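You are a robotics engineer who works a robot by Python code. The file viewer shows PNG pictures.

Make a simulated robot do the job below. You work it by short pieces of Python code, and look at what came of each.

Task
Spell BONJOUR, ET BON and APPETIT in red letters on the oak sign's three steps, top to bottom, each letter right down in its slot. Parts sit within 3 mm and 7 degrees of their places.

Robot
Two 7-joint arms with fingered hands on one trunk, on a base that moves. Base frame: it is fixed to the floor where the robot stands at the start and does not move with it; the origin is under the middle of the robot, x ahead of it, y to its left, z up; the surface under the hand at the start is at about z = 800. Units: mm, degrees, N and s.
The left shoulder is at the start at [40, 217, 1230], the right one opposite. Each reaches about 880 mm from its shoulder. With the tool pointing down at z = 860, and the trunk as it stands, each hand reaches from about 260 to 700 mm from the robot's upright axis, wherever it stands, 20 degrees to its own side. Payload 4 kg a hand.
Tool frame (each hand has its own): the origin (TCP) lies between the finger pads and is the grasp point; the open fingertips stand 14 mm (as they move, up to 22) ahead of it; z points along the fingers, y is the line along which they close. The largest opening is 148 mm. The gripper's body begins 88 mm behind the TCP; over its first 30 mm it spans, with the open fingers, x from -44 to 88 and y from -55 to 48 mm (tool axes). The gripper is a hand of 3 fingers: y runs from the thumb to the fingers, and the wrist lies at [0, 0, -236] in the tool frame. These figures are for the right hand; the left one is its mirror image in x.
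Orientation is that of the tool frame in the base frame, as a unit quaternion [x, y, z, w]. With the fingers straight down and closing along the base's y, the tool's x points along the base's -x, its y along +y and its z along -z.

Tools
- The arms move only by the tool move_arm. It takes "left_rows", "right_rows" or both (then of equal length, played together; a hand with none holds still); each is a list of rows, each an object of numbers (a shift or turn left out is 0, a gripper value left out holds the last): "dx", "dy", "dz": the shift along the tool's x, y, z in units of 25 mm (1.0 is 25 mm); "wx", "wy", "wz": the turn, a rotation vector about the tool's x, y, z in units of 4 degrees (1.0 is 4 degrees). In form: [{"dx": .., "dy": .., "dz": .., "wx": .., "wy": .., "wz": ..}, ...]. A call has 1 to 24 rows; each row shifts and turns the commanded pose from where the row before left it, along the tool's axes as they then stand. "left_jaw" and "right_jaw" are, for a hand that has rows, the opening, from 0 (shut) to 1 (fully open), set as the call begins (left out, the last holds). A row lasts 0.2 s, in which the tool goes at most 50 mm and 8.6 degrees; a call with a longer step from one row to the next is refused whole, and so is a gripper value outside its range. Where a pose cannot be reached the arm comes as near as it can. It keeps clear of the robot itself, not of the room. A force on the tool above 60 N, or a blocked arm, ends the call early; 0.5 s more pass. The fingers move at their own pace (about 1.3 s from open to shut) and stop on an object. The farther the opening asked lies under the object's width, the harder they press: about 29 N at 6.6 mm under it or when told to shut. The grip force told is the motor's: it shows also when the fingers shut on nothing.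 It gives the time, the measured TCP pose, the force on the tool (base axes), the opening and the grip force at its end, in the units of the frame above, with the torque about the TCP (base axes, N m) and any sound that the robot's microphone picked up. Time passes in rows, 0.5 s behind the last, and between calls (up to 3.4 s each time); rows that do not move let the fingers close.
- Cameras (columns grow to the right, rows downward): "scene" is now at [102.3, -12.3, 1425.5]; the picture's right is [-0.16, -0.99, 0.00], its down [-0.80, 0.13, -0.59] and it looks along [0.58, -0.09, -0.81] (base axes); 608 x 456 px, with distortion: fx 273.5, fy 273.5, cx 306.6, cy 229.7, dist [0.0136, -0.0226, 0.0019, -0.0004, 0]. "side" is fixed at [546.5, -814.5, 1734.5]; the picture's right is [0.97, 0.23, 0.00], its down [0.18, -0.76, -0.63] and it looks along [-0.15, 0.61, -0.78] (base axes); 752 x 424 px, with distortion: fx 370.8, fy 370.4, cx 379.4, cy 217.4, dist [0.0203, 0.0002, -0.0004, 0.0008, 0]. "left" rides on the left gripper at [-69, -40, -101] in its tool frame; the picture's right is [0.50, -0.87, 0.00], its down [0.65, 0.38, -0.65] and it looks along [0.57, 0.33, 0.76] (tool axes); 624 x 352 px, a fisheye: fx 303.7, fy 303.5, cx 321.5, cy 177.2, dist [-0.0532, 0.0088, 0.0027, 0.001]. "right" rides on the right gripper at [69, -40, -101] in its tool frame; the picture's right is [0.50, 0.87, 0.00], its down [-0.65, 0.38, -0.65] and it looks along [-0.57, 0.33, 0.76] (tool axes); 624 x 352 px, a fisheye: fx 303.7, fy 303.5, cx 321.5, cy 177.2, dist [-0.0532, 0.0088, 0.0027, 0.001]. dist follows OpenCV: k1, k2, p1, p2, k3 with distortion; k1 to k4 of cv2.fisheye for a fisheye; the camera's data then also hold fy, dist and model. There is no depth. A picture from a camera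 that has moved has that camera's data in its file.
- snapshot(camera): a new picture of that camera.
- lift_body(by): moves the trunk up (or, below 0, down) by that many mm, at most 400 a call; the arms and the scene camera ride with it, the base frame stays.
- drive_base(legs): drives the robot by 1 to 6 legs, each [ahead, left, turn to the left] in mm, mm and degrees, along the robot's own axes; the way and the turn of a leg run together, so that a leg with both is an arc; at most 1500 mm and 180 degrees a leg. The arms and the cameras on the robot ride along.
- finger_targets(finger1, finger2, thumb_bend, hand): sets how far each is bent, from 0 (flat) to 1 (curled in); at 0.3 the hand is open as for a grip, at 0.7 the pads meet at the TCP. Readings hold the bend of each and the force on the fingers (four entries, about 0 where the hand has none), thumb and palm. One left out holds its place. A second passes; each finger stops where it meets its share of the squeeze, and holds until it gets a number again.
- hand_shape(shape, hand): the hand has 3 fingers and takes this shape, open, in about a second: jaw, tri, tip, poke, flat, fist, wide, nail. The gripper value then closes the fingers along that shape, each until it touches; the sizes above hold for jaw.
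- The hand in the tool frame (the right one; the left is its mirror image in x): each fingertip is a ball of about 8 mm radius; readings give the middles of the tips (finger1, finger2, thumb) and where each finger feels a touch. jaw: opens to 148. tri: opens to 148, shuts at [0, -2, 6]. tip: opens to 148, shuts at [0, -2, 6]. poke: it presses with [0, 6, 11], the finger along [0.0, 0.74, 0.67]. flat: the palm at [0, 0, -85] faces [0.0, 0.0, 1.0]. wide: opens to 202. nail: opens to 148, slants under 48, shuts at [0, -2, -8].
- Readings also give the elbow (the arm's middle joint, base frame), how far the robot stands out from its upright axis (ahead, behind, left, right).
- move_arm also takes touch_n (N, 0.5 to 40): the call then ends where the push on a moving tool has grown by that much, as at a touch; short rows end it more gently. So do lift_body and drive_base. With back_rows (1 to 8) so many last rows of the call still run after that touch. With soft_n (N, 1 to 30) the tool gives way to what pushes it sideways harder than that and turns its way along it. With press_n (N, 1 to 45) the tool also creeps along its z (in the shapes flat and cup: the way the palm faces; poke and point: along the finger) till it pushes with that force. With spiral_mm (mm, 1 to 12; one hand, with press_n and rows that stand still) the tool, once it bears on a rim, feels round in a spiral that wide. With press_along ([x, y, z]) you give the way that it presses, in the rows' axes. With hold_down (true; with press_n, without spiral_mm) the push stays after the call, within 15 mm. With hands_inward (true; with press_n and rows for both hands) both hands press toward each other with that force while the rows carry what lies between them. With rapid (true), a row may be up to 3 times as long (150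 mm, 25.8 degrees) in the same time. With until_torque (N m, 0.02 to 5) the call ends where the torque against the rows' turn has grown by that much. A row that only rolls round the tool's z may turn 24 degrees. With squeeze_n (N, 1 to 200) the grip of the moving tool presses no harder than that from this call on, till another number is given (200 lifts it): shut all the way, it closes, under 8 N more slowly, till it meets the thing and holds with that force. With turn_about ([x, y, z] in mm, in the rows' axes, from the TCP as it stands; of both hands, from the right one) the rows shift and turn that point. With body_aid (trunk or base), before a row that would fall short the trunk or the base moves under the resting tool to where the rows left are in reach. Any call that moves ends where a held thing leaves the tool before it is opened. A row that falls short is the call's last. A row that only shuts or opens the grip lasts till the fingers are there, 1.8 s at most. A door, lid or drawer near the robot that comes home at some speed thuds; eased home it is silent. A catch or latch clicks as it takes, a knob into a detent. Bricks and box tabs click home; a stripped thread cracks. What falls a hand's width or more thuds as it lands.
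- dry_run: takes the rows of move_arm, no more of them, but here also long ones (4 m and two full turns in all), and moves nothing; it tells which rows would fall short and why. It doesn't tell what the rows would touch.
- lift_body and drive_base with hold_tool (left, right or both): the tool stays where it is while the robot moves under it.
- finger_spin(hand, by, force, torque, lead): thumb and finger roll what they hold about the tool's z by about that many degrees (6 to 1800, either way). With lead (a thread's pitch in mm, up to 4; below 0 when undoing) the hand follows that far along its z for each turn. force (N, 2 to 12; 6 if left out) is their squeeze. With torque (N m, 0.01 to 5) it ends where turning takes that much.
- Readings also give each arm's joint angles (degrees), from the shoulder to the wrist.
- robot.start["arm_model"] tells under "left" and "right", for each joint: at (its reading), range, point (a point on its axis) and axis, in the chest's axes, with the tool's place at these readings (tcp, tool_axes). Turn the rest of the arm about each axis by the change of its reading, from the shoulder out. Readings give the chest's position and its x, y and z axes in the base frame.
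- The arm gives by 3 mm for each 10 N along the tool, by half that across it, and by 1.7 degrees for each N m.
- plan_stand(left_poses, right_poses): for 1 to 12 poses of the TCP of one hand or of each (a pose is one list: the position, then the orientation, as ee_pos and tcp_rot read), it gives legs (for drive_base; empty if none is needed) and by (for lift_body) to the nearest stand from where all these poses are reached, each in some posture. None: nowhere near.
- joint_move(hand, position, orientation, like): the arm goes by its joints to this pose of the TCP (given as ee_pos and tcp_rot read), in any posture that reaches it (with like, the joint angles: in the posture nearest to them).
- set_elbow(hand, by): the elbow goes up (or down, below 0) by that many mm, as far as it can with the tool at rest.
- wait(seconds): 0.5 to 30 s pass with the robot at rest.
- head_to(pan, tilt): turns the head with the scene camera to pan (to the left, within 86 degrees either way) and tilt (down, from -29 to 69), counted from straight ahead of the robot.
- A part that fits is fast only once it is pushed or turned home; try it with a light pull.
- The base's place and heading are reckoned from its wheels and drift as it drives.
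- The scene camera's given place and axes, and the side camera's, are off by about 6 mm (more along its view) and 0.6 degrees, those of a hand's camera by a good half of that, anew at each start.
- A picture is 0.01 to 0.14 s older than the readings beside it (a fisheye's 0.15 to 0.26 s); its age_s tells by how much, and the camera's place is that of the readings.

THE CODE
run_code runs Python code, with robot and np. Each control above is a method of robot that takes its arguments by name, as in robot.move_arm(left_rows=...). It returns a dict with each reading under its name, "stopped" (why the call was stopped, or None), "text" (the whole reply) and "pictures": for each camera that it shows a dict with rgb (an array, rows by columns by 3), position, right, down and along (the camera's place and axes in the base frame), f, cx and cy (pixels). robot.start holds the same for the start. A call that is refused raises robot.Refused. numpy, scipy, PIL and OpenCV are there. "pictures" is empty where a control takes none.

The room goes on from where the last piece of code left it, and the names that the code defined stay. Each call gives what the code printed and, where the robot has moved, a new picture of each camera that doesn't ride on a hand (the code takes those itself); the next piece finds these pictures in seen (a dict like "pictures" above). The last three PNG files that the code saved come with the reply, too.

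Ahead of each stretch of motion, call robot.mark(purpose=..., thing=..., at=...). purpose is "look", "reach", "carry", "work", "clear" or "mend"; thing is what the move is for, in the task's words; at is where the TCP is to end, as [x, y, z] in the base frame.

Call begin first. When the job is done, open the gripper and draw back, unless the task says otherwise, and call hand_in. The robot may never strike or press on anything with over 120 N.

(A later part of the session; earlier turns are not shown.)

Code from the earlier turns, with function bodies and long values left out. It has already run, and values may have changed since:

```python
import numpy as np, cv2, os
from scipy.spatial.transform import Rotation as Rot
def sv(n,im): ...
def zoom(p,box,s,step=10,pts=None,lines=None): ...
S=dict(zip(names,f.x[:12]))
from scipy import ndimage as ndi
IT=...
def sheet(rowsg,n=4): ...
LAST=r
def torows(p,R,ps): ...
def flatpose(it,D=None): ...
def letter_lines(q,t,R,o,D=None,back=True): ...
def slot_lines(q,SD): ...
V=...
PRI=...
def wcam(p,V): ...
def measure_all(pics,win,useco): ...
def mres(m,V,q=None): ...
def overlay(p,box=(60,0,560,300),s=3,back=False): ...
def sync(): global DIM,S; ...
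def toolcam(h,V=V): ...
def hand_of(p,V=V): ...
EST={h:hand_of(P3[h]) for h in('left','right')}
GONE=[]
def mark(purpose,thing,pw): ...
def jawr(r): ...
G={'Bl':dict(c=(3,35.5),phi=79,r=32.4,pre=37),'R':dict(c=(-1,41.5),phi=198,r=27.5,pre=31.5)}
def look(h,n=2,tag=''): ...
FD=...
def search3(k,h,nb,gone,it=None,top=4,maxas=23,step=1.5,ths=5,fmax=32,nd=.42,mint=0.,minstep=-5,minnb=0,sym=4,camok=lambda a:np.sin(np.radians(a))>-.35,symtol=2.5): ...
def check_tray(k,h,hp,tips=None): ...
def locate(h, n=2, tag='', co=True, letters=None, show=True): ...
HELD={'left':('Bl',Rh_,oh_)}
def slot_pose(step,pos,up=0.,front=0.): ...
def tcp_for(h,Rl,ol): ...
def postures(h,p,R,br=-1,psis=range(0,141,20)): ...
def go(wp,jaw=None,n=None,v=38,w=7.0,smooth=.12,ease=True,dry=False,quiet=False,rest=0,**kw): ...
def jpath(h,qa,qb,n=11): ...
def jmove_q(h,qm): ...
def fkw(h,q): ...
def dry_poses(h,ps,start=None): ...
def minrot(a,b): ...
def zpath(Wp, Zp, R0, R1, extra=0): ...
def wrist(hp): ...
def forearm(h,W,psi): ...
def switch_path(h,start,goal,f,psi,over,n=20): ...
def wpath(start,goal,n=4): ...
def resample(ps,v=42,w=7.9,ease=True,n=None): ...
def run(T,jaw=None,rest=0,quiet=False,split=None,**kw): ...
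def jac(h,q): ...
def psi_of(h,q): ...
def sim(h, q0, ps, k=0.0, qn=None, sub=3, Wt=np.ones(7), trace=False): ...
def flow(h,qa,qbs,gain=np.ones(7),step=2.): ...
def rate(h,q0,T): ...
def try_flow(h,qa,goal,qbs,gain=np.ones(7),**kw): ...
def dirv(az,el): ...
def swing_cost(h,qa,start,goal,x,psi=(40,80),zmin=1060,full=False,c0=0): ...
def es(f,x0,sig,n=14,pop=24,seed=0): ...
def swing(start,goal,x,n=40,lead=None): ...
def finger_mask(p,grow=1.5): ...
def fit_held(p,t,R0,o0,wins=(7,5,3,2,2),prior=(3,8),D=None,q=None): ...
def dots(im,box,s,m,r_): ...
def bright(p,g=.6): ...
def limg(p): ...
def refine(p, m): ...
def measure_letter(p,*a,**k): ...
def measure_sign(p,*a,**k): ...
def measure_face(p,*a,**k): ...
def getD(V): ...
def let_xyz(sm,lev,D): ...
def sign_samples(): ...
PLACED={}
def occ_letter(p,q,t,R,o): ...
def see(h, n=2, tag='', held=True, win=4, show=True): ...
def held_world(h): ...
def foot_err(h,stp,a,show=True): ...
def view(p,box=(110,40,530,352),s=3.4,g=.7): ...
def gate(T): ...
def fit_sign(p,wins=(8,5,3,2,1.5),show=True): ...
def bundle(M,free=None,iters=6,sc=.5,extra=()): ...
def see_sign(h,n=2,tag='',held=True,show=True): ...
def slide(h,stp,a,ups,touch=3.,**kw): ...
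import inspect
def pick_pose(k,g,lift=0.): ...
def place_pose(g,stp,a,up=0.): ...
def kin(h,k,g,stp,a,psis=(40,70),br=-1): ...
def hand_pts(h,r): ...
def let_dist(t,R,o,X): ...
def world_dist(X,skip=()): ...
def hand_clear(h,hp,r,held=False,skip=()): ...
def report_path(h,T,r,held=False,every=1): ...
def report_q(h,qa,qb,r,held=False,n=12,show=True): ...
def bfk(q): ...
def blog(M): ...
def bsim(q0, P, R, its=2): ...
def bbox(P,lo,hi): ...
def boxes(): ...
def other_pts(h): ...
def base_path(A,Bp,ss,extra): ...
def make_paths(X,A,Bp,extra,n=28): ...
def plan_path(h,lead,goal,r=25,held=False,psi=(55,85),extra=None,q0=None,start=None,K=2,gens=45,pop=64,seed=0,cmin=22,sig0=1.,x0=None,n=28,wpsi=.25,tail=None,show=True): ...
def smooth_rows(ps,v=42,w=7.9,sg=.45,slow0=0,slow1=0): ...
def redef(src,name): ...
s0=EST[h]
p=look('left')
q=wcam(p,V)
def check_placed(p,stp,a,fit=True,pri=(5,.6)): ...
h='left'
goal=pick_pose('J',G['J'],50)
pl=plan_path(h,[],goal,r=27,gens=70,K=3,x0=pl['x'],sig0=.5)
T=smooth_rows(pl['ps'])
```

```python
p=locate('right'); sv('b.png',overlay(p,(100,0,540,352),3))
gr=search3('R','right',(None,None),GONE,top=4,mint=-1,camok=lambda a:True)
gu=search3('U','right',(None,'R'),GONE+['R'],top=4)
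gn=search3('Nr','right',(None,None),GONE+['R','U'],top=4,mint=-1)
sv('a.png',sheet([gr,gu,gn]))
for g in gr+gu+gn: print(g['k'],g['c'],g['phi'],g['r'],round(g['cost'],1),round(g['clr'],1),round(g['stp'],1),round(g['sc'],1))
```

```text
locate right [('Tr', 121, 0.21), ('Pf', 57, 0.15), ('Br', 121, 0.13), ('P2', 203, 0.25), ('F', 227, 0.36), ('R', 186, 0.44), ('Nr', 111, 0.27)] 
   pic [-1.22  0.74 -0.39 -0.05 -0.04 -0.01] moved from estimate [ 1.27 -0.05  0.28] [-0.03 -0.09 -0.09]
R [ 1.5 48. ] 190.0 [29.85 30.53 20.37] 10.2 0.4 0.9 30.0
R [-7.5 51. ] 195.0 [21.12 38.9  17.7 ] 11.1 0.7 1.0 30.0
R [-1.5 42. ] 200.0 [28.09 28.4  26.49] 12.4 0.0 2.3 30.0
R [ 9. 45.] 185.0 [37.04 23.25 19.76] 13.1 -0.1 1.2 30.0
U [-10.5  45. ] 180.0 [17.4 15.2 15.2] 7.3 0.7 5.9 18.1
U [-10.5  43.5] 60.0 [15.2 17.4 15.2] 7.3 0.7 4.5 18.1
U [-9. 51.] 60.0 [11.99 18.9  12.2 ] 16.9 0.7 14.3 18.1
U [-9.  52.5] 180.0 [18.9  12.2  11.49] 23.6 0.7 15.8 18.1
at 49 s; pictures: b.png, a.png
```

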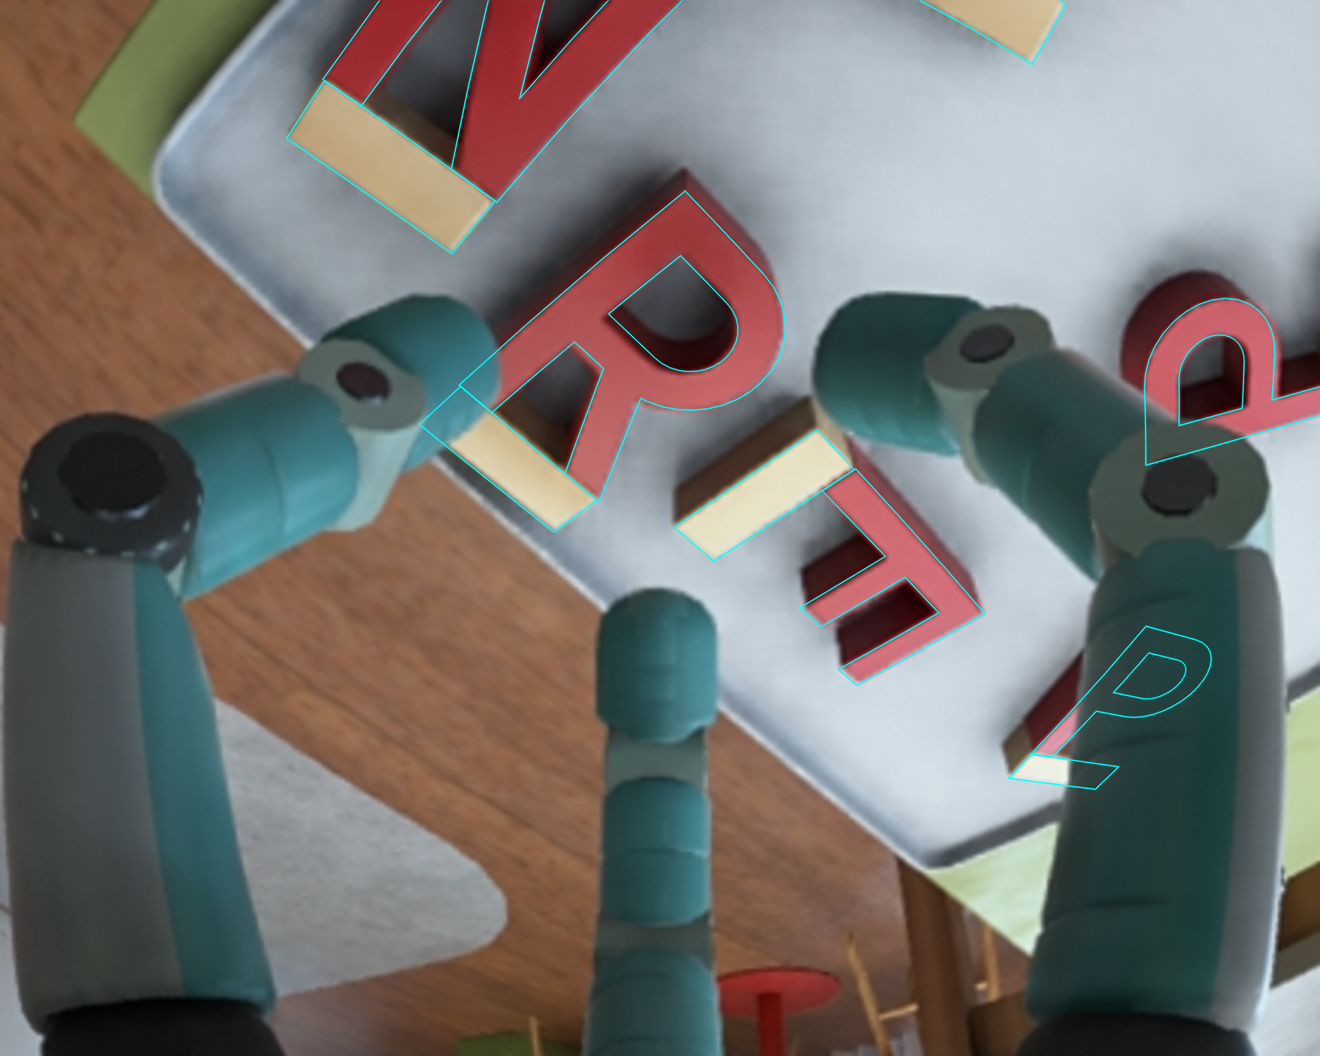

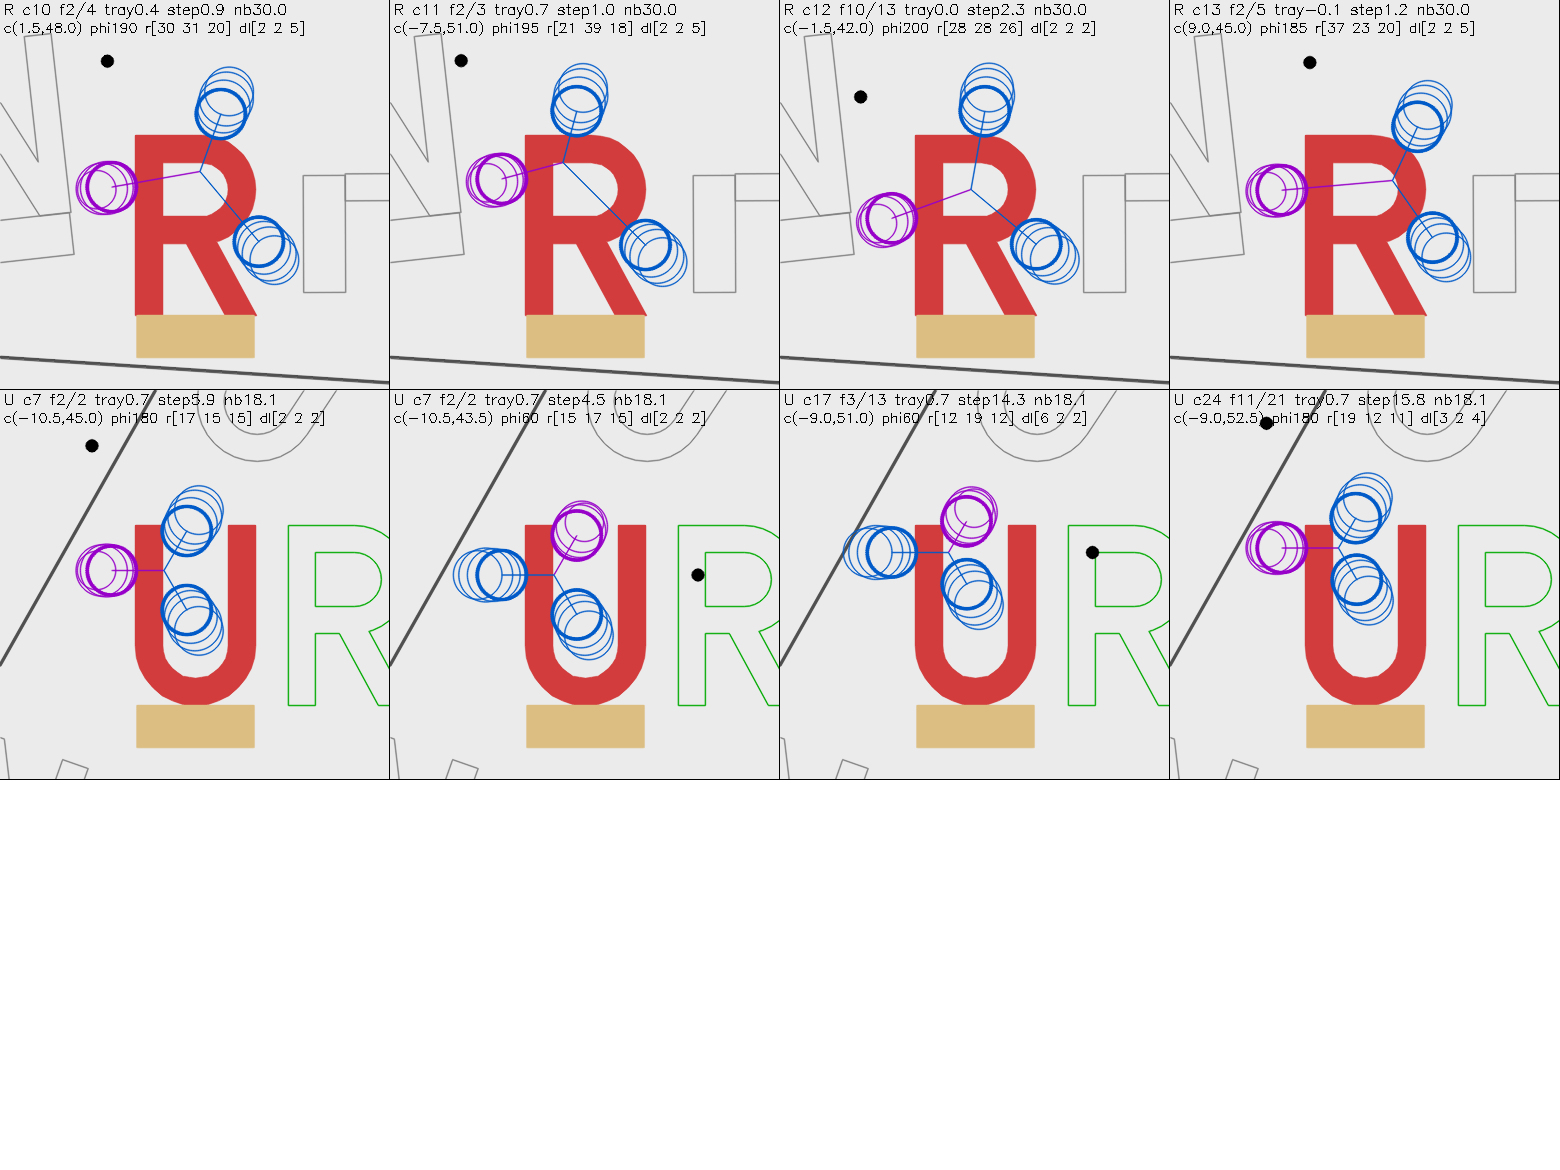

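```python
def nom_tips(h,r):
    r=np.broadcast_to(r,3); return np.array([FD[h][i]*r[i]+[0,0,6] for i in range(3)])
def best_pre(k,h,g,span=(3,3,6),rs=None,tips=None,pen=.05):
    out=[]
    for dx in np.arange(-span[0],span[0]+.1,.5):
        for dy in np.arange(-span[1],span[1]+.1,.5):
            for dp in np.arange(-span[2],span[2]+.1,2):
                g2=dict(g,c=(g['c'][0]+dx,g['c'][1]+dy),phi=g['phi']+dp); hp=pick_pose(k,g2)
                for r_ in (rs if tips is None else [0]):
                    cl=check_tray(k,h,hp,nom_tips(h,r_) if tips is None else tips)[0]; out.append((cl.min()+.02*cl.sum()-pen*(abs(dx)+abs(dy)+abs(dp)/3),g2['c'],g2['phi'],r_,cl))
    out.sort(key=lambda a:-a[0]); return out[:4]
print(LAST['right_fingertips'])
for o in best_pre('R','right',G['R'],tips=np.array(LAST['right_fingertips']),span=(4,4,8)): print(o)
for o in best_pre('R','right',G['R'],rs=[30,31,32],span=(2,2,6)): print(o)
kin('right','R',G['R'],2,3)
```

```text
[[28.6, 17.7, 5.6], [-29.5, 17.0, 5.9], [0.2, -32.6, 6.0]]
(np.float64(-0.7663333333333333), (np.float64(1.5), np.float64(45.5)), np.float64(190.0), 0, array([10.5, -0.4, -0.5]))
(np.float64(-0.8363333333333334), (np.float64(1.5), np.float64(44.5)), np.float64(190.0), 0, array([ 9.6, -0.4, -0.6]))
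(np.float64(-0.8533333333333333), (np.float64(1.5), np.float64(45.0)), np.float64(190.0), 0, array([10. , -0.4, -0.6]))
(np.float64(-0.9083333333333332), (np.float64(1.5), np.float64(43.5)), np.float64(190.0), 0, array([ 8.6, -0.4, -0.7]))
(np.float64(0.6189999999999999), (np.float64(0.5), np.float64(41.5)), np.float64(192.0), 30, array([2.9, 1.1, 0.7]))
(np.float64(0.6099999999999999), (np.float64(0.5), np.float64(42.0)), np.float64(192.0), 30, array([3.4, 1.4, 0.7]))
(np.float64(0.6093333333333333), (np.float64(0.0), np.float64(40.5)), np.float64(194.0), 30, array([1.9, 1.2, 0.7]))
(np.float64(0.6006666666666666), (np.float64(0.0), np.float64(41.5)), np.float64(196.0), 30, array([2.9, 0.6, 0.7]))
  R phi 198 pick psi 40 (array([  35,   44,   -7,   84,  113, -157,   42]), (127, 49))
  R phi 198 pick psi 70 (array([  46,   60,  -40,   84,  110, -120,   28]), (163, 49))
  R phi 198 place psi 40 (array([ 25,  26, -39, 131,  -2, -76, 142]), (70, 35))
  R phi 198 place psi 70 (array([ 47,  40, -70, 131,   0, -92, 176]), (70, 35))
at 49 s; pictures: none, as the robot has not moved
```

```python
def aim(h,k,n=2,co=True,show=True,free=()):
    p=look(h,n,'aim '+k); p['occ']=finger_mask(p); p['pri']=[2.]*3+[.25]*3; ks=[k]+list(free); old={j:V['it_'+j].copy() for j in ks}
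    for j in ks: PRI['it_'+j]=(old[j].copy(),[1.5,1.5,1.5])
    fr=lambda d:d.startswith('pic') or d[3:] in ks; V['pic%d'%p['id']]=np.zeros(6)
    for i,w in enumerate((4,2.5,1.5)):
        ms=measure_all([p],w,co and i==0)
        if i: ms=[x for x in ms if x['k'] is None or x['k'] in ks or np.median(np.abs(mres(x,V)))<.6]
        for x in ms: x['w']=2 if x['k']==k else 1
        sd=bundle(ms,free=fr,iters=4,sc=1. if w>2 else .5)
    sync(); hp=hand_of(p); p['meas']=ms
    if show: print(' aim',[(x['k'],len(x['uv']),round(float(np.median(np.abs(mres(x,V)))),2)) for x in ms],'\n   pic',V['pic%d'%p['id']].round(1),'sd',sd['pic%d'%p['id']][:3].round(1),'off plan',(hp[0]-EST[h][0]).round(1),np.degrees(Rot.from_matrix(hp[1]@EST[h][1].T).as_rotvec()).round(1),'letter moved',{j:(V['it_'+j]-old[j]).round(1) for j in ks})
    EST[h]=hp; return p
h='right'; G['R']=dict(c=(.3,41.7),phi=194,r=27.5,pre=30)
goal=pick_pose('R',G['R'],18); mark('reach','letter R',pick_pose('R',G['R'])[0])
r=go({h:[goal]},jaw={h:jawr(30)},v=20,rest=3)
p=aim(h,'R'); sv('b.png',overlay(p,(100,0,540,352),3))
print(check_tray('R',h,pick_pose('R',G['R'])))
for o in best_pre('R',h,G['R'],tips=np.array(LAST['right_fingertips']),span=(2,2,4)): print(o)
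```

```text
t 50.4 stopped: None | chest z 1149.0
  right abz [484.6  14.9 835.2] F [-0.06, -0.37, -0.23] gap 44.0 grip 0.0 q [  66   66  -69   85 -133  106  141] elbow [ 515. -265. 1092.]
     ff [0. 0. 0.] tips [[24.6, 15.2, 4.6], [-25.5, 15.2, 5.8], [-0.2, -29.6, 5.6]] touch None
 aim [('Tr', 59, 0.23), ('P2', 184, 0.2), ('F', 210, 0.38), ('R', 151, 0.44), ('Nr', 123, 0.18)] 
   pic [-0.7  0.2  0.7 -0.  -0.  -0.1] sd [0.1 0.1 0.1] off plan [ 0.6 -0.1 -0.6] [-0.2 -0.2  0.3] letter moved {'R': array([ 0. , -0.1, -0.3])}
(array([2. , 1.1, 0.3]), [[9.1, 69.2, -4.0], [21.2, 20.6, -5.2], [-28.4, 34.3, -5.0]])
(np.float64(0.8240000000000001), (np.float64(-0.2), np.float64(41.2)), np.float64(194.0), 0, array([1.4, 1.5, 0.8]))
(np.float64(0.808), (np.float64(-0.2), np.float64(43.2)), np.float64(194.0), 0, array([3.3, 1.3, 0.8]))
(np.float64(0.7869999999999999), (np.float64(-0.2), np.float64(40.7)), np.float64(194.0), 0, array([0.9, 1.4, 0.8]))
(np.float64(0.785), (np.float64(-0.2), np.float64(43.7)), np.float64(194.0), 0, array([3.8, 0.9, 0.8]))
at 50 s; pictures: scene, side, b.png
```

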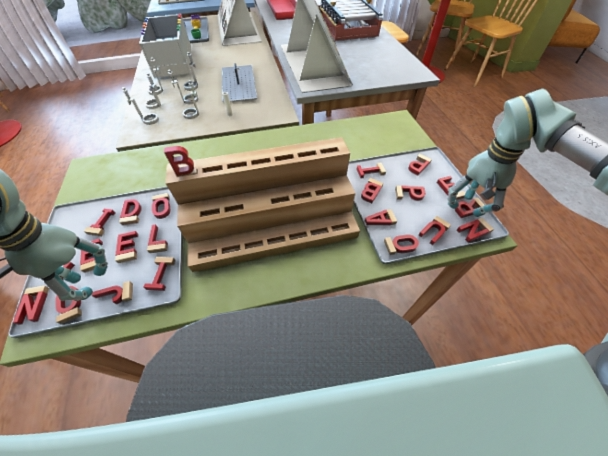

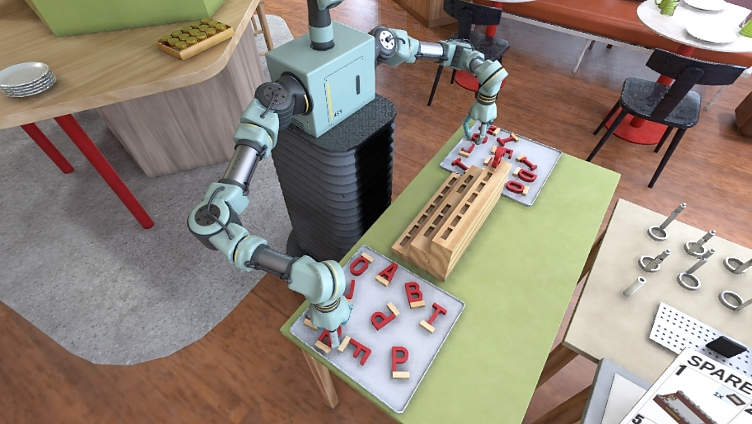

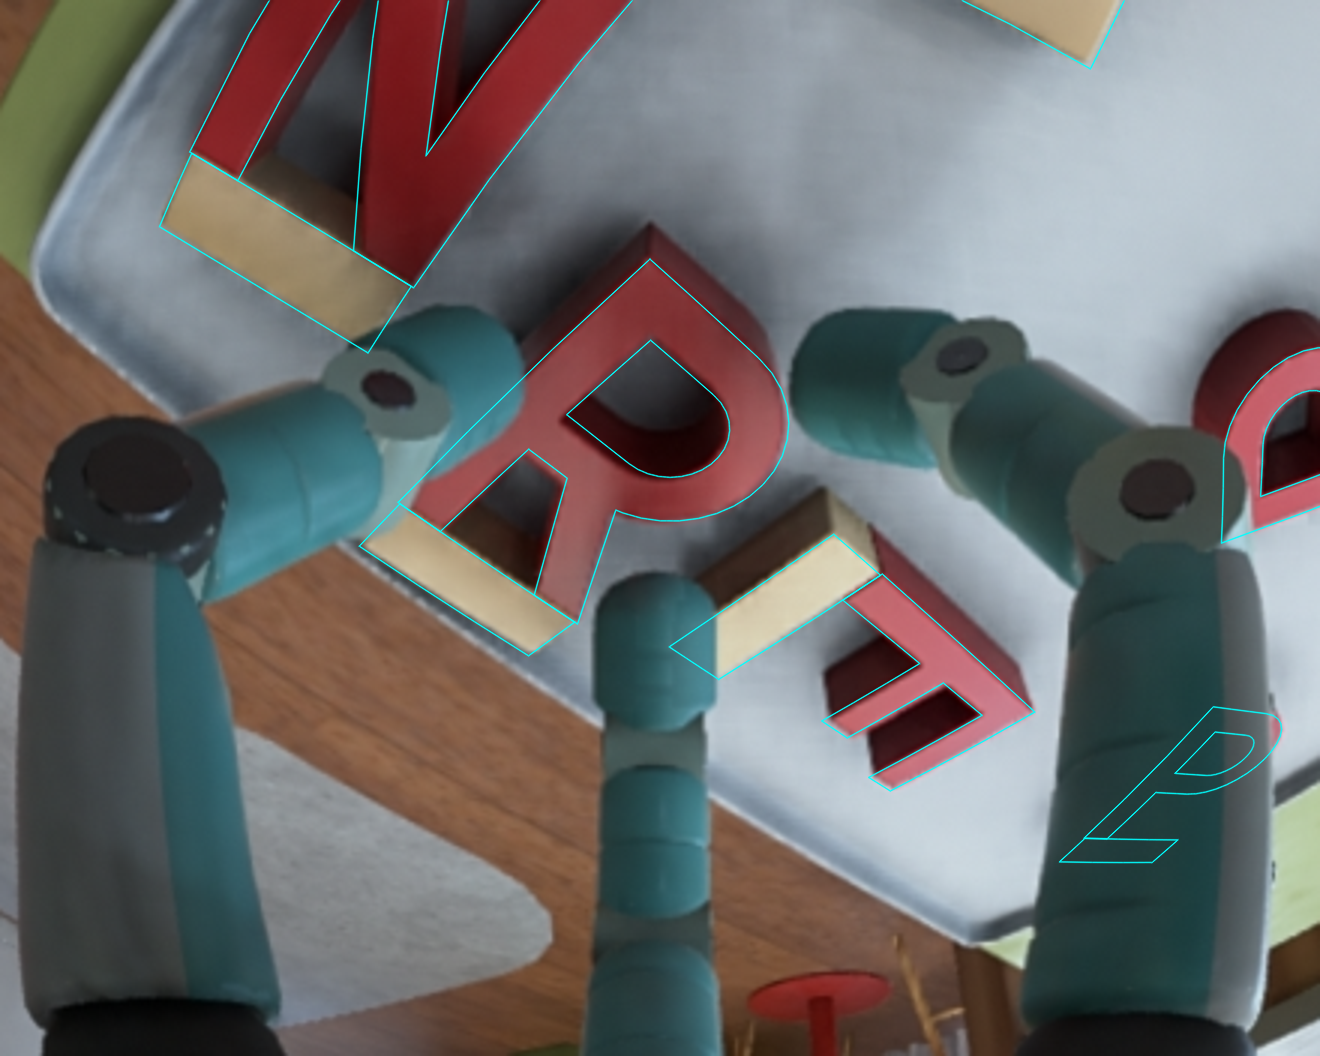

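```python
def descend(h,k,g,lifts=(13,8.5,4.5,2,.3),touch=4.,**kw):
    return run({h:[pick_pose(k,g,l) for l in lifts]},touch_n=touch,**kw)
G['R']['c']=(0,41.7)
r=descend('right','R',G['R'])
p=aim('right','R',co=False,free=['Nr','F']); sv('b.png',overlay(p,(100,0,540,352),3)); print(check_tray('R','right',EST['right']))
```

```text
t 51.8 stopped: None | chest z 1149.0
  right abz [484.   14.7 818. ] F [-0.8, -0.3, 0.8] gap 44.2 grip 0.1 q [  63   65  -68   84 -133  103  143] elbow [ 514. -268. 1085.]
     ff [0.  0.  1.5] tips [[24.6, 15.2, 4.6], [-25.5, 15.2, 5.8], [-0.2, -29.6, 5.6]] touch [None, None, [-0.6, -32.7, 15.1]]
 aim [('P2', 173, 0.19), ('F', 204, 0.32), ('R', 159, 0.36), ('Nr', 127, 0.13)] 
   pic [-0.8  0.6 -1.2 -0.   0.   0. ] sd [0.4 0.3 0.2] off plan [-0.5 -0.7  2.5] [ 0.2  0.2 -0.3] letter moved {'R': array([ 0.1,  0.3, -0.2]), 'Nr': array([ 0.1, -0.7, -0.4]), 'F': array([ 0.3,  0.1, -0.2])}
(array([2.3, 1.3, 0.9]), [[7.8, 69.9, -1.1], [19.8, 21.2, -2.4], [-29.7, 35.1, -2.4]])
at 52 s; pictures: scene, side, b.png
```

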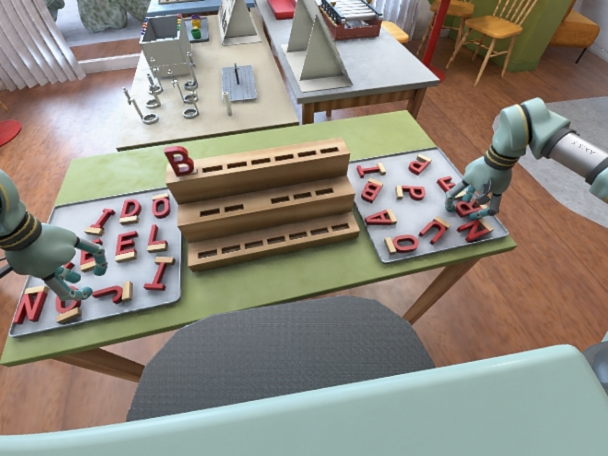

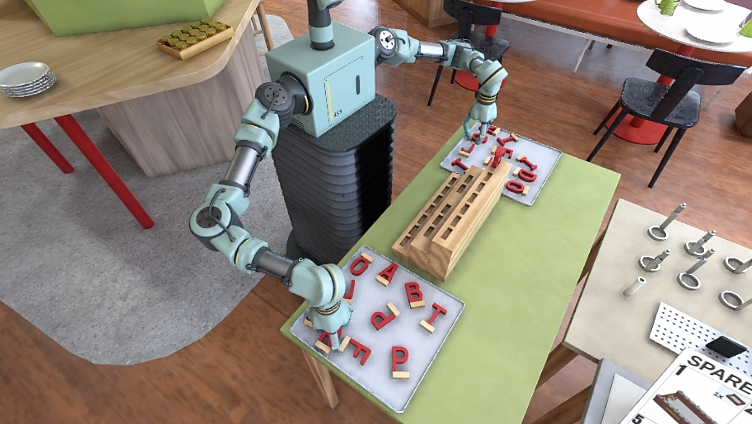

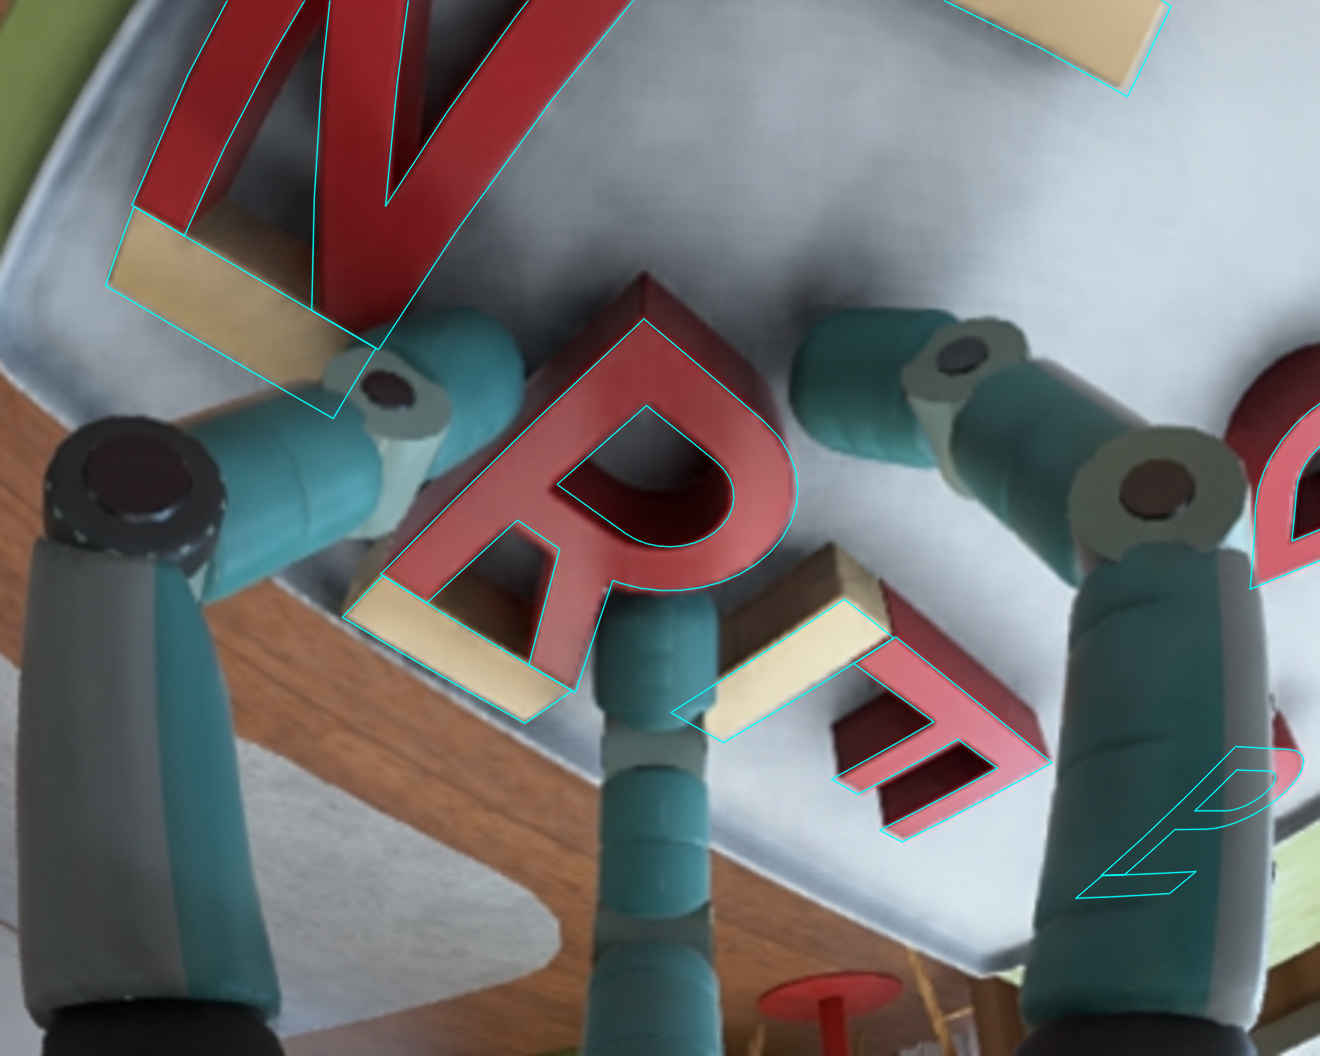

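```python
h='right'; EST[h]=pick_pose('R',G['R'],.3)
def close(h,k,sq=14,up=.4,rest=2):
    hp=(EST[h][0]+[0,0,up],EST[h][1]); r=run({h:[hp]},jaw={h:0},rest=rest,squeeze_n=sq)
    Rl,ol=flatpose(IT[k]); HELD[h]=(k,hp[1].T@Rl,hp[1].T@(ol-hp[0])); GONE.append(k); return r
def see_held(h,n=2,wins=(10,7,5,3,2,2)):
    p=look(h,n,'held'); p['occ']=finger_mask(p); k,R,o=HELD[h]; R2,o2,m,r_=fit_held(p,IT[k][0],R,o,wins=wins); HELD[h]=(k,R2,o2); p['held']=(k,R2,o2,m,r_)
    T_=(np.array(LAST[h+'_fingertips'])-o2)@R2
    print(' held',k,'%d/%d pts %.2f px, moved %s deg %s mm'%(len(r_),m['nvis'],np.median(np.abs(r_)),np.degrees(Rot.from_matrix(R.T@R2).as_rotvec()).round(1),(R.T@(o2-o)).round(1)),'tilt in hand %.1f'%np.degrees(np.arccos(-R2[2,2])),'tips in letter',T_.round(1).tolist())
    return p
def hview(p,box=(130,20,530,320),s=3):
    k,R,o=p['held'][:3]; return zoom(bright(p,.75),box,s,0,lines=letter_lines(toolcam(p['cam']),IT[k][0],R,o,back=False))
r=close(h,'R'); p=see_held(h); sv('b.png',hview(p))
```

```text
t 52.9 stopped: None | chest z 1149.0
  right abz [484.6  14.3 817.8] F [-0.6, -0.27, 2.01] gap 37.5 grip 14.4 q [  63   65  -68   84 -133  103  143] elbow [ 514. -268. 1085.]
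     ff [10.7 12.6 12.6] tips [[22.0, 12.2, 5.2], [-22.0, 13.2, 5.0], [0.0, -24.1, 4.4]] touch [[17.5, 11.4, 5.7], [-17.0, 10.7, 5.0], [-1.2, -20.3, 5.8]]
 held R 167/182 pts 0.41 px, moved [-0.4  0.   0.3] deg [ 3.2 -0.4 -1.4] mm tilt in hand 0.4 tips in letter [[3.7, 66.4, -1.9], [15.0, 23.9, -2.1], [-26.4, 36.5, -1.4]]
at 53 s; pictures: scene, side, b.png
```

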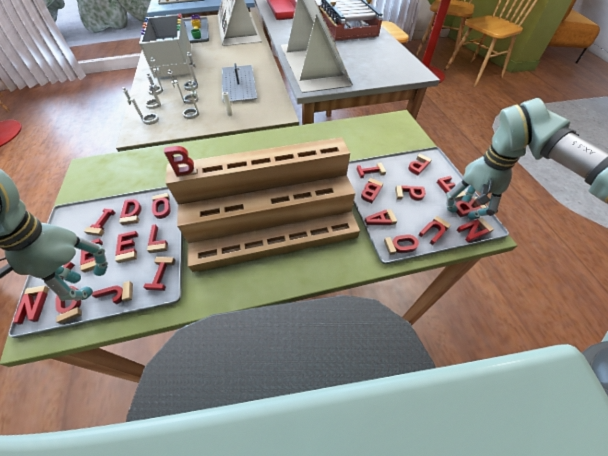

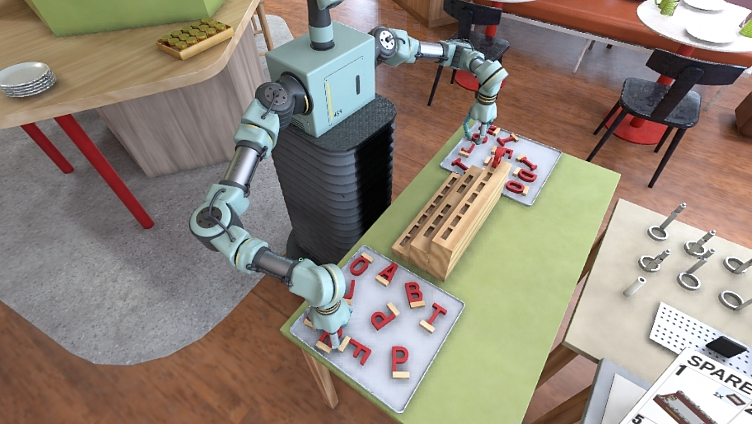

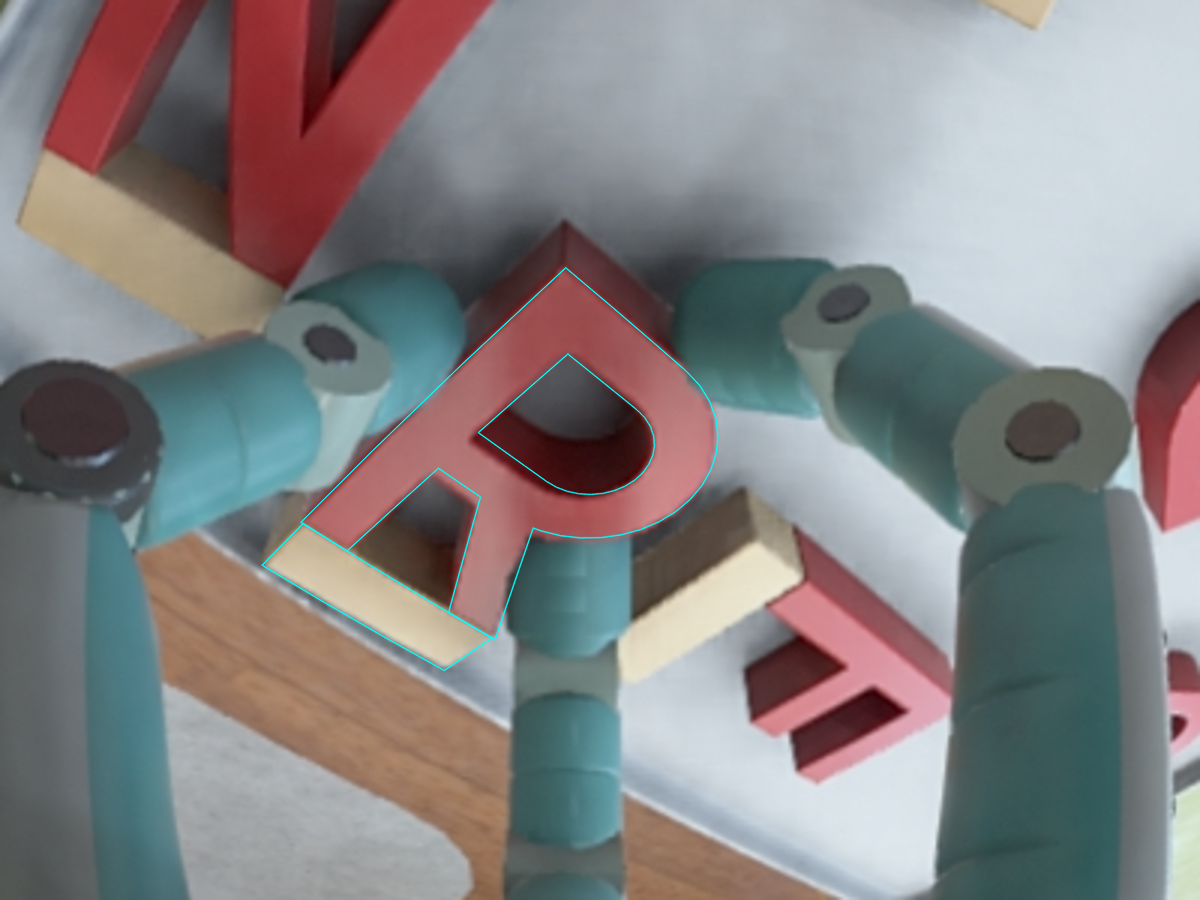

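```python
h='right'; s0=EST[h]; goal=tcp_for(h,*slot_pose(2,3,19)); lead=[(s0[0]+[0,0,24],s0[1])]
postures(h,*goal,-1,psis=range(20,121,15)); print('+1'); postures(h,*goal,1,psis=range(20,121,15))
res_=[]
for extra in(0,):
  for seed in(0,1,2):
    pl=plan_path(h,lead,goal,r=26,held=True,psi=(40,80),extra=extra,seed=seed,gens=70,K=3,sig0=2.2,n=40); res_.append(pl)
print(base_path(lead[0],goal,np.linspace(0,1,5),0)[1])
```

```text
psi 20 [ 18.  12. -23. 133.   4. -72. 123.] margin 11.0 clear (33, 37)
  psi 35 [ 24.  23. -34. 133.   1. -77. 140.] margin 11.0 clear (63, 37)
  psi 50 [ 33.  32. -48. 133.   1. -85. 158.] margin 11.0 clear (67, 37)
  psi 65 [ 45.  38. -64. 133.   2. -92. 175.] margin -3.0 clear (67, 37)
  psi 80 [  60.   42.  -83.  133.    6. -101. -168.] margin 4.0 clear (67, 37)
  psi 95 [  76.   41. -102.  133.   12. -109. -150.] margin 11.0 clear (67, 37)
  psi 110 [  90.   37. -121.  133.   19. -117. -132.] margin 11.0 clear (67, 37)
+1
  psi 20 [ 18.  12. -23. 133. 144.  72. -97.] margin 11.0 clear (33, 37)
  psi 35 [ 24.  23. -34. 133. 137.  77. -83.] margin 11.0 clear (63, 37)
  psi 50 [ 33.  32. -48. 133. 132.  85. -71.] margin 11.0 clear (67, 37)
  psi 65 [ 45.  38. -64. 133. 127.  92. -60.] margin 11.0 clear (67, 37)
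  psi 80 [ 60.  42. -83. 133. 124. 101. -50.] margin 11.0 clear (67, 37)
  psi 95 [  76.   41. -102.  133.  121.  109.  -41.] margin 11.0 clear (67, 37)
  psi 110 [  90.   37. -121.  133.  120.  117.  -31.] margin 11.0 clear (67, 37)
cost 25.8 {'rows': 16.1, 'len': 6.0, 'joints': 3.6, 'bend': 0.1} psi 55 extra 0 q [ 37  34 -53 133   1 -88 164] x [ 165 -103   -3   18   20   20   15  -12    9   -3    7   -3    1   -2   16    1    1   -1]
cost 25.8 {'rows': 16.1, 'len': 6.1, 'joints': 3.6} psi 55 extra 0 q [ 37  34 -53 133   1 -87 163] x [ 131 -111   -6   22   24   16   31  -13   10   -3    7   -1    5   -2   17    0    1    0]
cost 25.8 {'rows': 16.1, 'len': 6.1, 'joints': 3.6, 'bend': 0.1} psi 54 extra 0 q [ 37  34 -53 133   1 -87 163] x [ 146 -103   -7   18   22   18   37   -5   10   -5    5   -1   -2    1   17    0    1   -2]
93.68393926404762
at 53 s; pictures: none, as the robot has not moved
```

```python
pl=res_[1]
T=smooth_rows(pl['ps']); Q=report_path(h,T,26,held=True); print(dry_poses(h,T,EST[h]))
d=robot.dry_run(right_rows=torows(*EST[h],T)); print(d['text'])
```

```text
0 [484  15 836] z [-0.02  0.02 -1.  ] [  65   67  -68   86 -132  105  143] psi 85 arm (182, 68) hand (12.7, 'F') err 0
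1 [476  16 850] z [-0.09  0.1  -0.99] [  62   70  -63   89 -126  100  146] psi 84 arm (186, 81) hand (20.7, 'F') err 0
2 [467  15 860] z [-0.18  0.19 -0.96] [  57   73  -58   92 -119   92  150] psi 84 arm (191, 88) hand (25.5, 'F') err 0
3 [457  15 873] z [-0.26  0.28 -0.92] [  52   76  -54   94 -110   84  154] psi 85 arm (195, 97) hand (33.8, 'F') err 0
4 [447  15 886] z [-0.33  0.37 -0.87] [  48   80  -51   97 -101   75  158] psi 88 arm (199, 104) hand (41.4, 'Nr') err 0
5 [436  15 898] z [-0.4   0.45 -0.8 ] [ 43  83 -49  99 -91  64 161] psi 91 arm (204, 110) hand (49.9, 'Nr') err 1
6 [423  17 910] z [-0.44  0.53 -0.72] [ 39  86 -48 102 -80  53 163] psi 95 arm (207, 114) hand (57.7, 'table') err 1
7 [409  20 920] z [-0.48  0.61 -0.64] [ 35  88 -49 106 -70  40 164] psi 99 arm (210, 115) hand (56.2, 'U') err 1
8 [392  25 929] z [-0.49  0.68 -0.54] [ 33  90 -51 110 -59  28 164] psi 103 arm (212, 114) hand (58.1, 'U') err 1
9 [372  32 937] z [-0.48  0.76 -0.44] [ 31  90 -52 114 -48  15 163] psi 105 arm (211, 113) hand (68.0, 'U') err 1
10 [348  42 949] z [-0.45  0.82 -0.35] [ 30  88 -53 119 -42   2 166] psi 105 arm (209, 115) hand (78.5, 'U') err 1
11 [321  53 965] z [-0.41  0.88 -0.25] [ 45  86 -69 124 -33 -13 166] psi 104 arm (206, 121) hand (102.5, 'table') err 1
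12 [292  65 986] z [-0.35  0.92 -0.16] [ 46  81 -70 130 -22 -28 165] psi 100 arm (199, 134) hand (89.3, 'sign') err 1
13 [ 261   78 1009] z [-0.28  0.96 -0.08] [ 48  75 -70 135 -12 -44 165] psi 94 arm (164, 112) hand (62.7, 'sign') err 1
14 [ 229   93 1027] z [-0.2   0.98 -0.03] [ 49  65 -68 138  -4 -61 167] psi 87 arm (125, 82) hand (31.8, 'sign') err 1
15 [ 196  109 1032] z [-0.12  0.99 -0.  ] [ 48  54 -66 138   1 -77 171] psi 78 arm (93, 58) hand (14.1, 'sign') err 1
16 [ 166  123 1027] z [-0.04  1.    0.01] [ 45  43 -63 135   3 -87 172] psi 68 arm (73, 44) hand (9.7, 'sign') err 1
17 [ 150  131 1022] z [0.   1.   0.01] [ 43  37 -61 133   2 -91 172] psi 62 arm (67, 36) hand (5.4, 'sign') err 1
every row is in reach
every row is in reach
right fingertips at the last pose, as now bent (base frame): [[577.0, -222.0, 1049.0], [573.0, -232.0, 1006.0], [589.0, -194.0, 1019.0]]
at 53 s; pictures: scene, side
```

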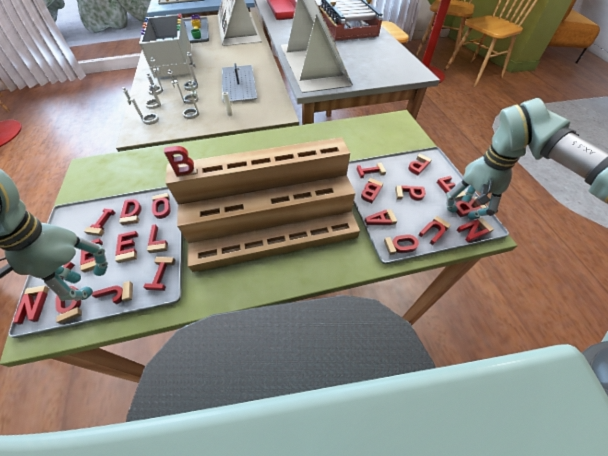

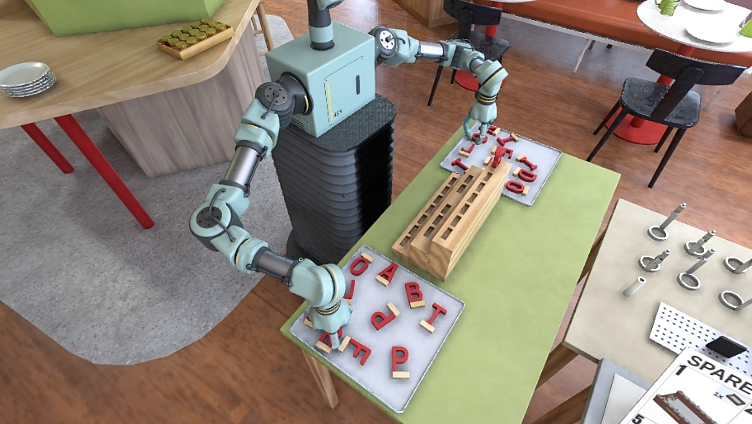

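```python
redef(inspect.getsource(plan_path).replace("bend=.02*","sh=.25*pos(Q[...,1]-np.maximum(76,Q[:,:1,1])).max(1),bend=.02*"),'plan_path')
def resample(ps,v=42,w=7.9,ease=True,n=None,e0=(.45,.85),e1=(.45,.85)):
    X=np.array([p_[0] for p_ in ps]); RR=Rot.from_matrix([p_[1] for p_ in ps])
    from scipy.spatial.transform import Slerp
    dt=np.maximum(np.linalg.norm(np.diff(X,axis=0),axis=1)/v,np.degrees((RR[:-1].inv()*RR[1:]).magnitude())/w)+1e-6; T=np.r_[0,np.cumsum(dt)]
    if not ease: e0=e1=()
    N=n or int(np.ceil(T[-1]+len(e0)+len(e1)-sum(e0)-sum(e1))); N=max(N,2); wg=np.ones(N)
    for i,e in enumerate(e0[:N]): wg[i]=e
    for i,e in enumerate(e1[:N]): wg[N-1-i]=min(e,wg[N-1-i])
    s=np.clip(np.cumsum(wg)/wg.sum()*T[-1],0,T[-1]); Rn=Slerp(T,RR)(s).as_matrix()
    return [(np.array([np.interp(a,T,X[:,j]) for j in range(3)]),R) for a,R in zip(s,Rn)]
def smooth_rows(ps,v=42,w=7.9,sg=.25,e0=(.15,.35,.7),e1=(.25,.55,.85)):
    Dn=resample(ps,v=v/10,w=w/10,ease=False); Dn=[ps[0]]+Dn; q=Rot.from_matrix([a[1] for a in Dn]).as_quat()
    for i in range(1,len(q)):
        if q[i]@q[i-1]<0: q[i]=-q[i]
    X=np.c_[[a[0] for a in Dn],q]; k=min(len(X)-1,40); Xp=np.vstack([2*X[0]-X[k:0:-1],X,2*X[-1]-X[-2:-k-2:-1]]); Y=ndi.gaussian_filter1d(Xp,sg*10,axis=0)[k:-k]; Y[0],Y[-1]=X[0],X[-1]
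    return resample([(y[:3],Rot.from_quat(y[3:]).as_matrix()) for y in Y],v=v,w=w,e0=e0,e1=e1)
def robust(h,T,n=6):
    rng=np.random.default_rng(0); q0=np.array(LAST[h+'_joint angles']); rows=[(EST[h][1].T@(p_-EST[h][0]),EST[h][1].T@R) for p_,R in T]
    for i in range(n):
        q=q0+rng.normal(0,.5,7); p0,R0=fkw(h,q); Q=sim(h,q,[(p0+R0@a,R0@b) for a,b in rows],trace=True,sub=(1,2,3)[i%3]); print('   ',Q[-1].round().astype(int),'psi',round(psi_of(h,Q[-1])),'max step',np.abs(np.diff(Q,axis=0)).max().round(),'max q7',np.abs(Q[:,6]).max().round())
res_=[]
for seed in(0,1):
    pl=plan_path(h,lead,goal,r=26,held=True,psi=(42,50),extra=0,seed=seed,gens=80,K=3,sig0=2.,n=44,wpsi=.4); res_.append(pl); T=smooth_rows(pl['ps']); print(len(T)); robust(h,T)
```

```text
cost 26.6 {'rows': 16.8, 'len': 6.1, 'joints': 3.7, 'bend': 0.1} psi 50 extra 0 q [ 33  31 -48 133   0 -85 158] x [199 -58 -25  16  16  29  -7  14  20  -7   7  -2  -1 -10  15   2   0  -1]
21
    [ 37  33 -52 132   0 -87 163] psi 53 max step 17.0 max q7 168.0
    [ 32  31 -48 133  -1 -83 157] psi 49 max step 16.0 max q7 162.0
    [ 35  32 -50 133   2 -87 161] psi 52 max step 17.0 max q7 167.0
    [ 35  32 -51 134   0 -85 160] psi 52 max step 17.0 max q7 165.0
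    [ 33  32 -49 133   1 -85 159] psi 50 max step 16.0 max q7 164.0
    [ 34  31 -49 133   1 -86 159] psi 50 max step 17.0 max q7 165.0
cost 26.7 {'rows': 16.8, 'len': 6.1, 'joints': 3.7, 'bend': 0.1} psi 48 extra 0 q [ 32  30 -46 133   0 -84 156] x [148 -77 -46  24  21  24  23  18  17  -7   6   1  -1  -2  25  -1   1   0]
21
    [ 36  32 -50 132   0 -86 160] psi 52 max step 17.0 max q7 169.0
    [ 31  30 -46 133  -1 -82 155] psi 48 max step 16.0 max q7 162.0
    [ 33  31 -48 133   2 -86 159] psi 50 max step 17.0 max q7 167.0
    [ 34  32 -49 134   0 -85 158] psi 50 max step 17.0 max q7 165.0
    [ 32  31 -47 133   1 -84 157] psi 49 max step 16.0 max q7 164.0
    [ 33  30 -47 133   0 -85 157] psi 48 max step 16.0 max q7 165.0
at 53 s; pictures: none, as the robot has not moved
```

```python
T=smooth_rows(res_[0]['ps']); report_path(h,T,26,held=True,every=2); gate({h:T})
mark('carry','letter R',tcp_for(h,*slot_pose(2,3,0))[0]); r=run({h:T},rest=3)
p=see_sign(h); foot_err(h,2,3); sv('b.png',view(p,s=3))
```

```text
0 [485  15 824] z [-0.  0. -1.] [  64   66  -69   85 -133  104  142] psi 86 arm (179, 55) hand (4.2, 'table') err 0
2 [478  22 848] z [-0.07  0.08 -0.99] [  64   68  -65   87 -129  102  144] psi 84 arm (184, 79) hand (16.2, 'F') err 0
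4 [458  36 868] z [-0.24  0.25 -0.94] [  56   72  -55   89 -114   89  149] psi 82 arm (188, 93) hand (24.8, 'F') err 0
6 [438  49 885] z [-0.41  0.41 -0.82] [ 47  75 -48  90 -98  74 152] psi 83 arm (191, 98) hand (25.8, 'F') err 0
8 [417  62 890] z [-0.52  0.56 -0.65] [ 35  76 -41  91 -79  57 151] psi 87 arm (191, 86) hand (34.6, 'table') err 1
10 [389  74 903] z [-0.55  0.7  -0.45] [ 21  76 -33  97 -61  37 150] psi 90 arm (189, 80) hand (30.0, 'P2') err 1
12 [353  79 942] z [-0.5   0.83 -0.24] [  9  75 -24 109 -48  15 155] psi 89 arm (187, 97) hand (67.5, 'P2') err 1
14 [307  82 991] z [-0.39  0.92 -0.06] [ 17  76 -36 123 -36 -15 164] psi 91 arm (187, 129) hand (93.5, 'sign') err 1
16 [ 245   95 1024] z [-0.23  0.97  0.04] [ 30  64 -47 134 -11 -47 158] psi 80 arm (146, 88) hand (45.8, 'sign') err 1
18 [ 180  119 1026] z [-0.07  1.    0.03] [ 33  42 -48 135   0 -76 157] psi 59 arm (82, 47) hand (8.7, 'sign') err 1
20 [ 150  131 1022] z [0.   1.   0.01] [ 34  31 -48 133   1 -85 158] psi 50 arm (67, 36) hand (5.4, 'sign') err 1
t 58.5 stopped: None | chest z 1148.4
  right abz [ 150.   131.2 1024.6] F [-0.01, 0.05, -0.35] gap 36.5 grip 14.1 q [ 28  27 -40 133   1 -81 148] elbow [ 343. -231.  867.]
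     ff [11.8 14.1 11.4] tips [[21.1, 13.5, 5.1], [-22.0, 13.2, 5.0], [0.0, -24.1, 4.4]] touch [[16.1, 10.7, 4.6], [-17.9, 11.2, 5.4], [-1.1, -18.2, 5.0]]
 see right held 156/176 pts 0.46 px, moved [ 0.2 -0.4  0.1] deg [ 0.5  0.2 -0.3] mm | sign 107 pts 0.09 px pic [ 1.   1.3 -1.1  0.2  0.   0. ] sd [0.4 0.4 0.4] off plan [-0.2 -1.2  2.8]
    foot bottom vs slot mouth (a,b,z) [ 0.1 -0.5  8.4] tilt about a,b,z [ 0.5  0.1 -0.3]
at 58 s; pictures: scene, side, b.png
```

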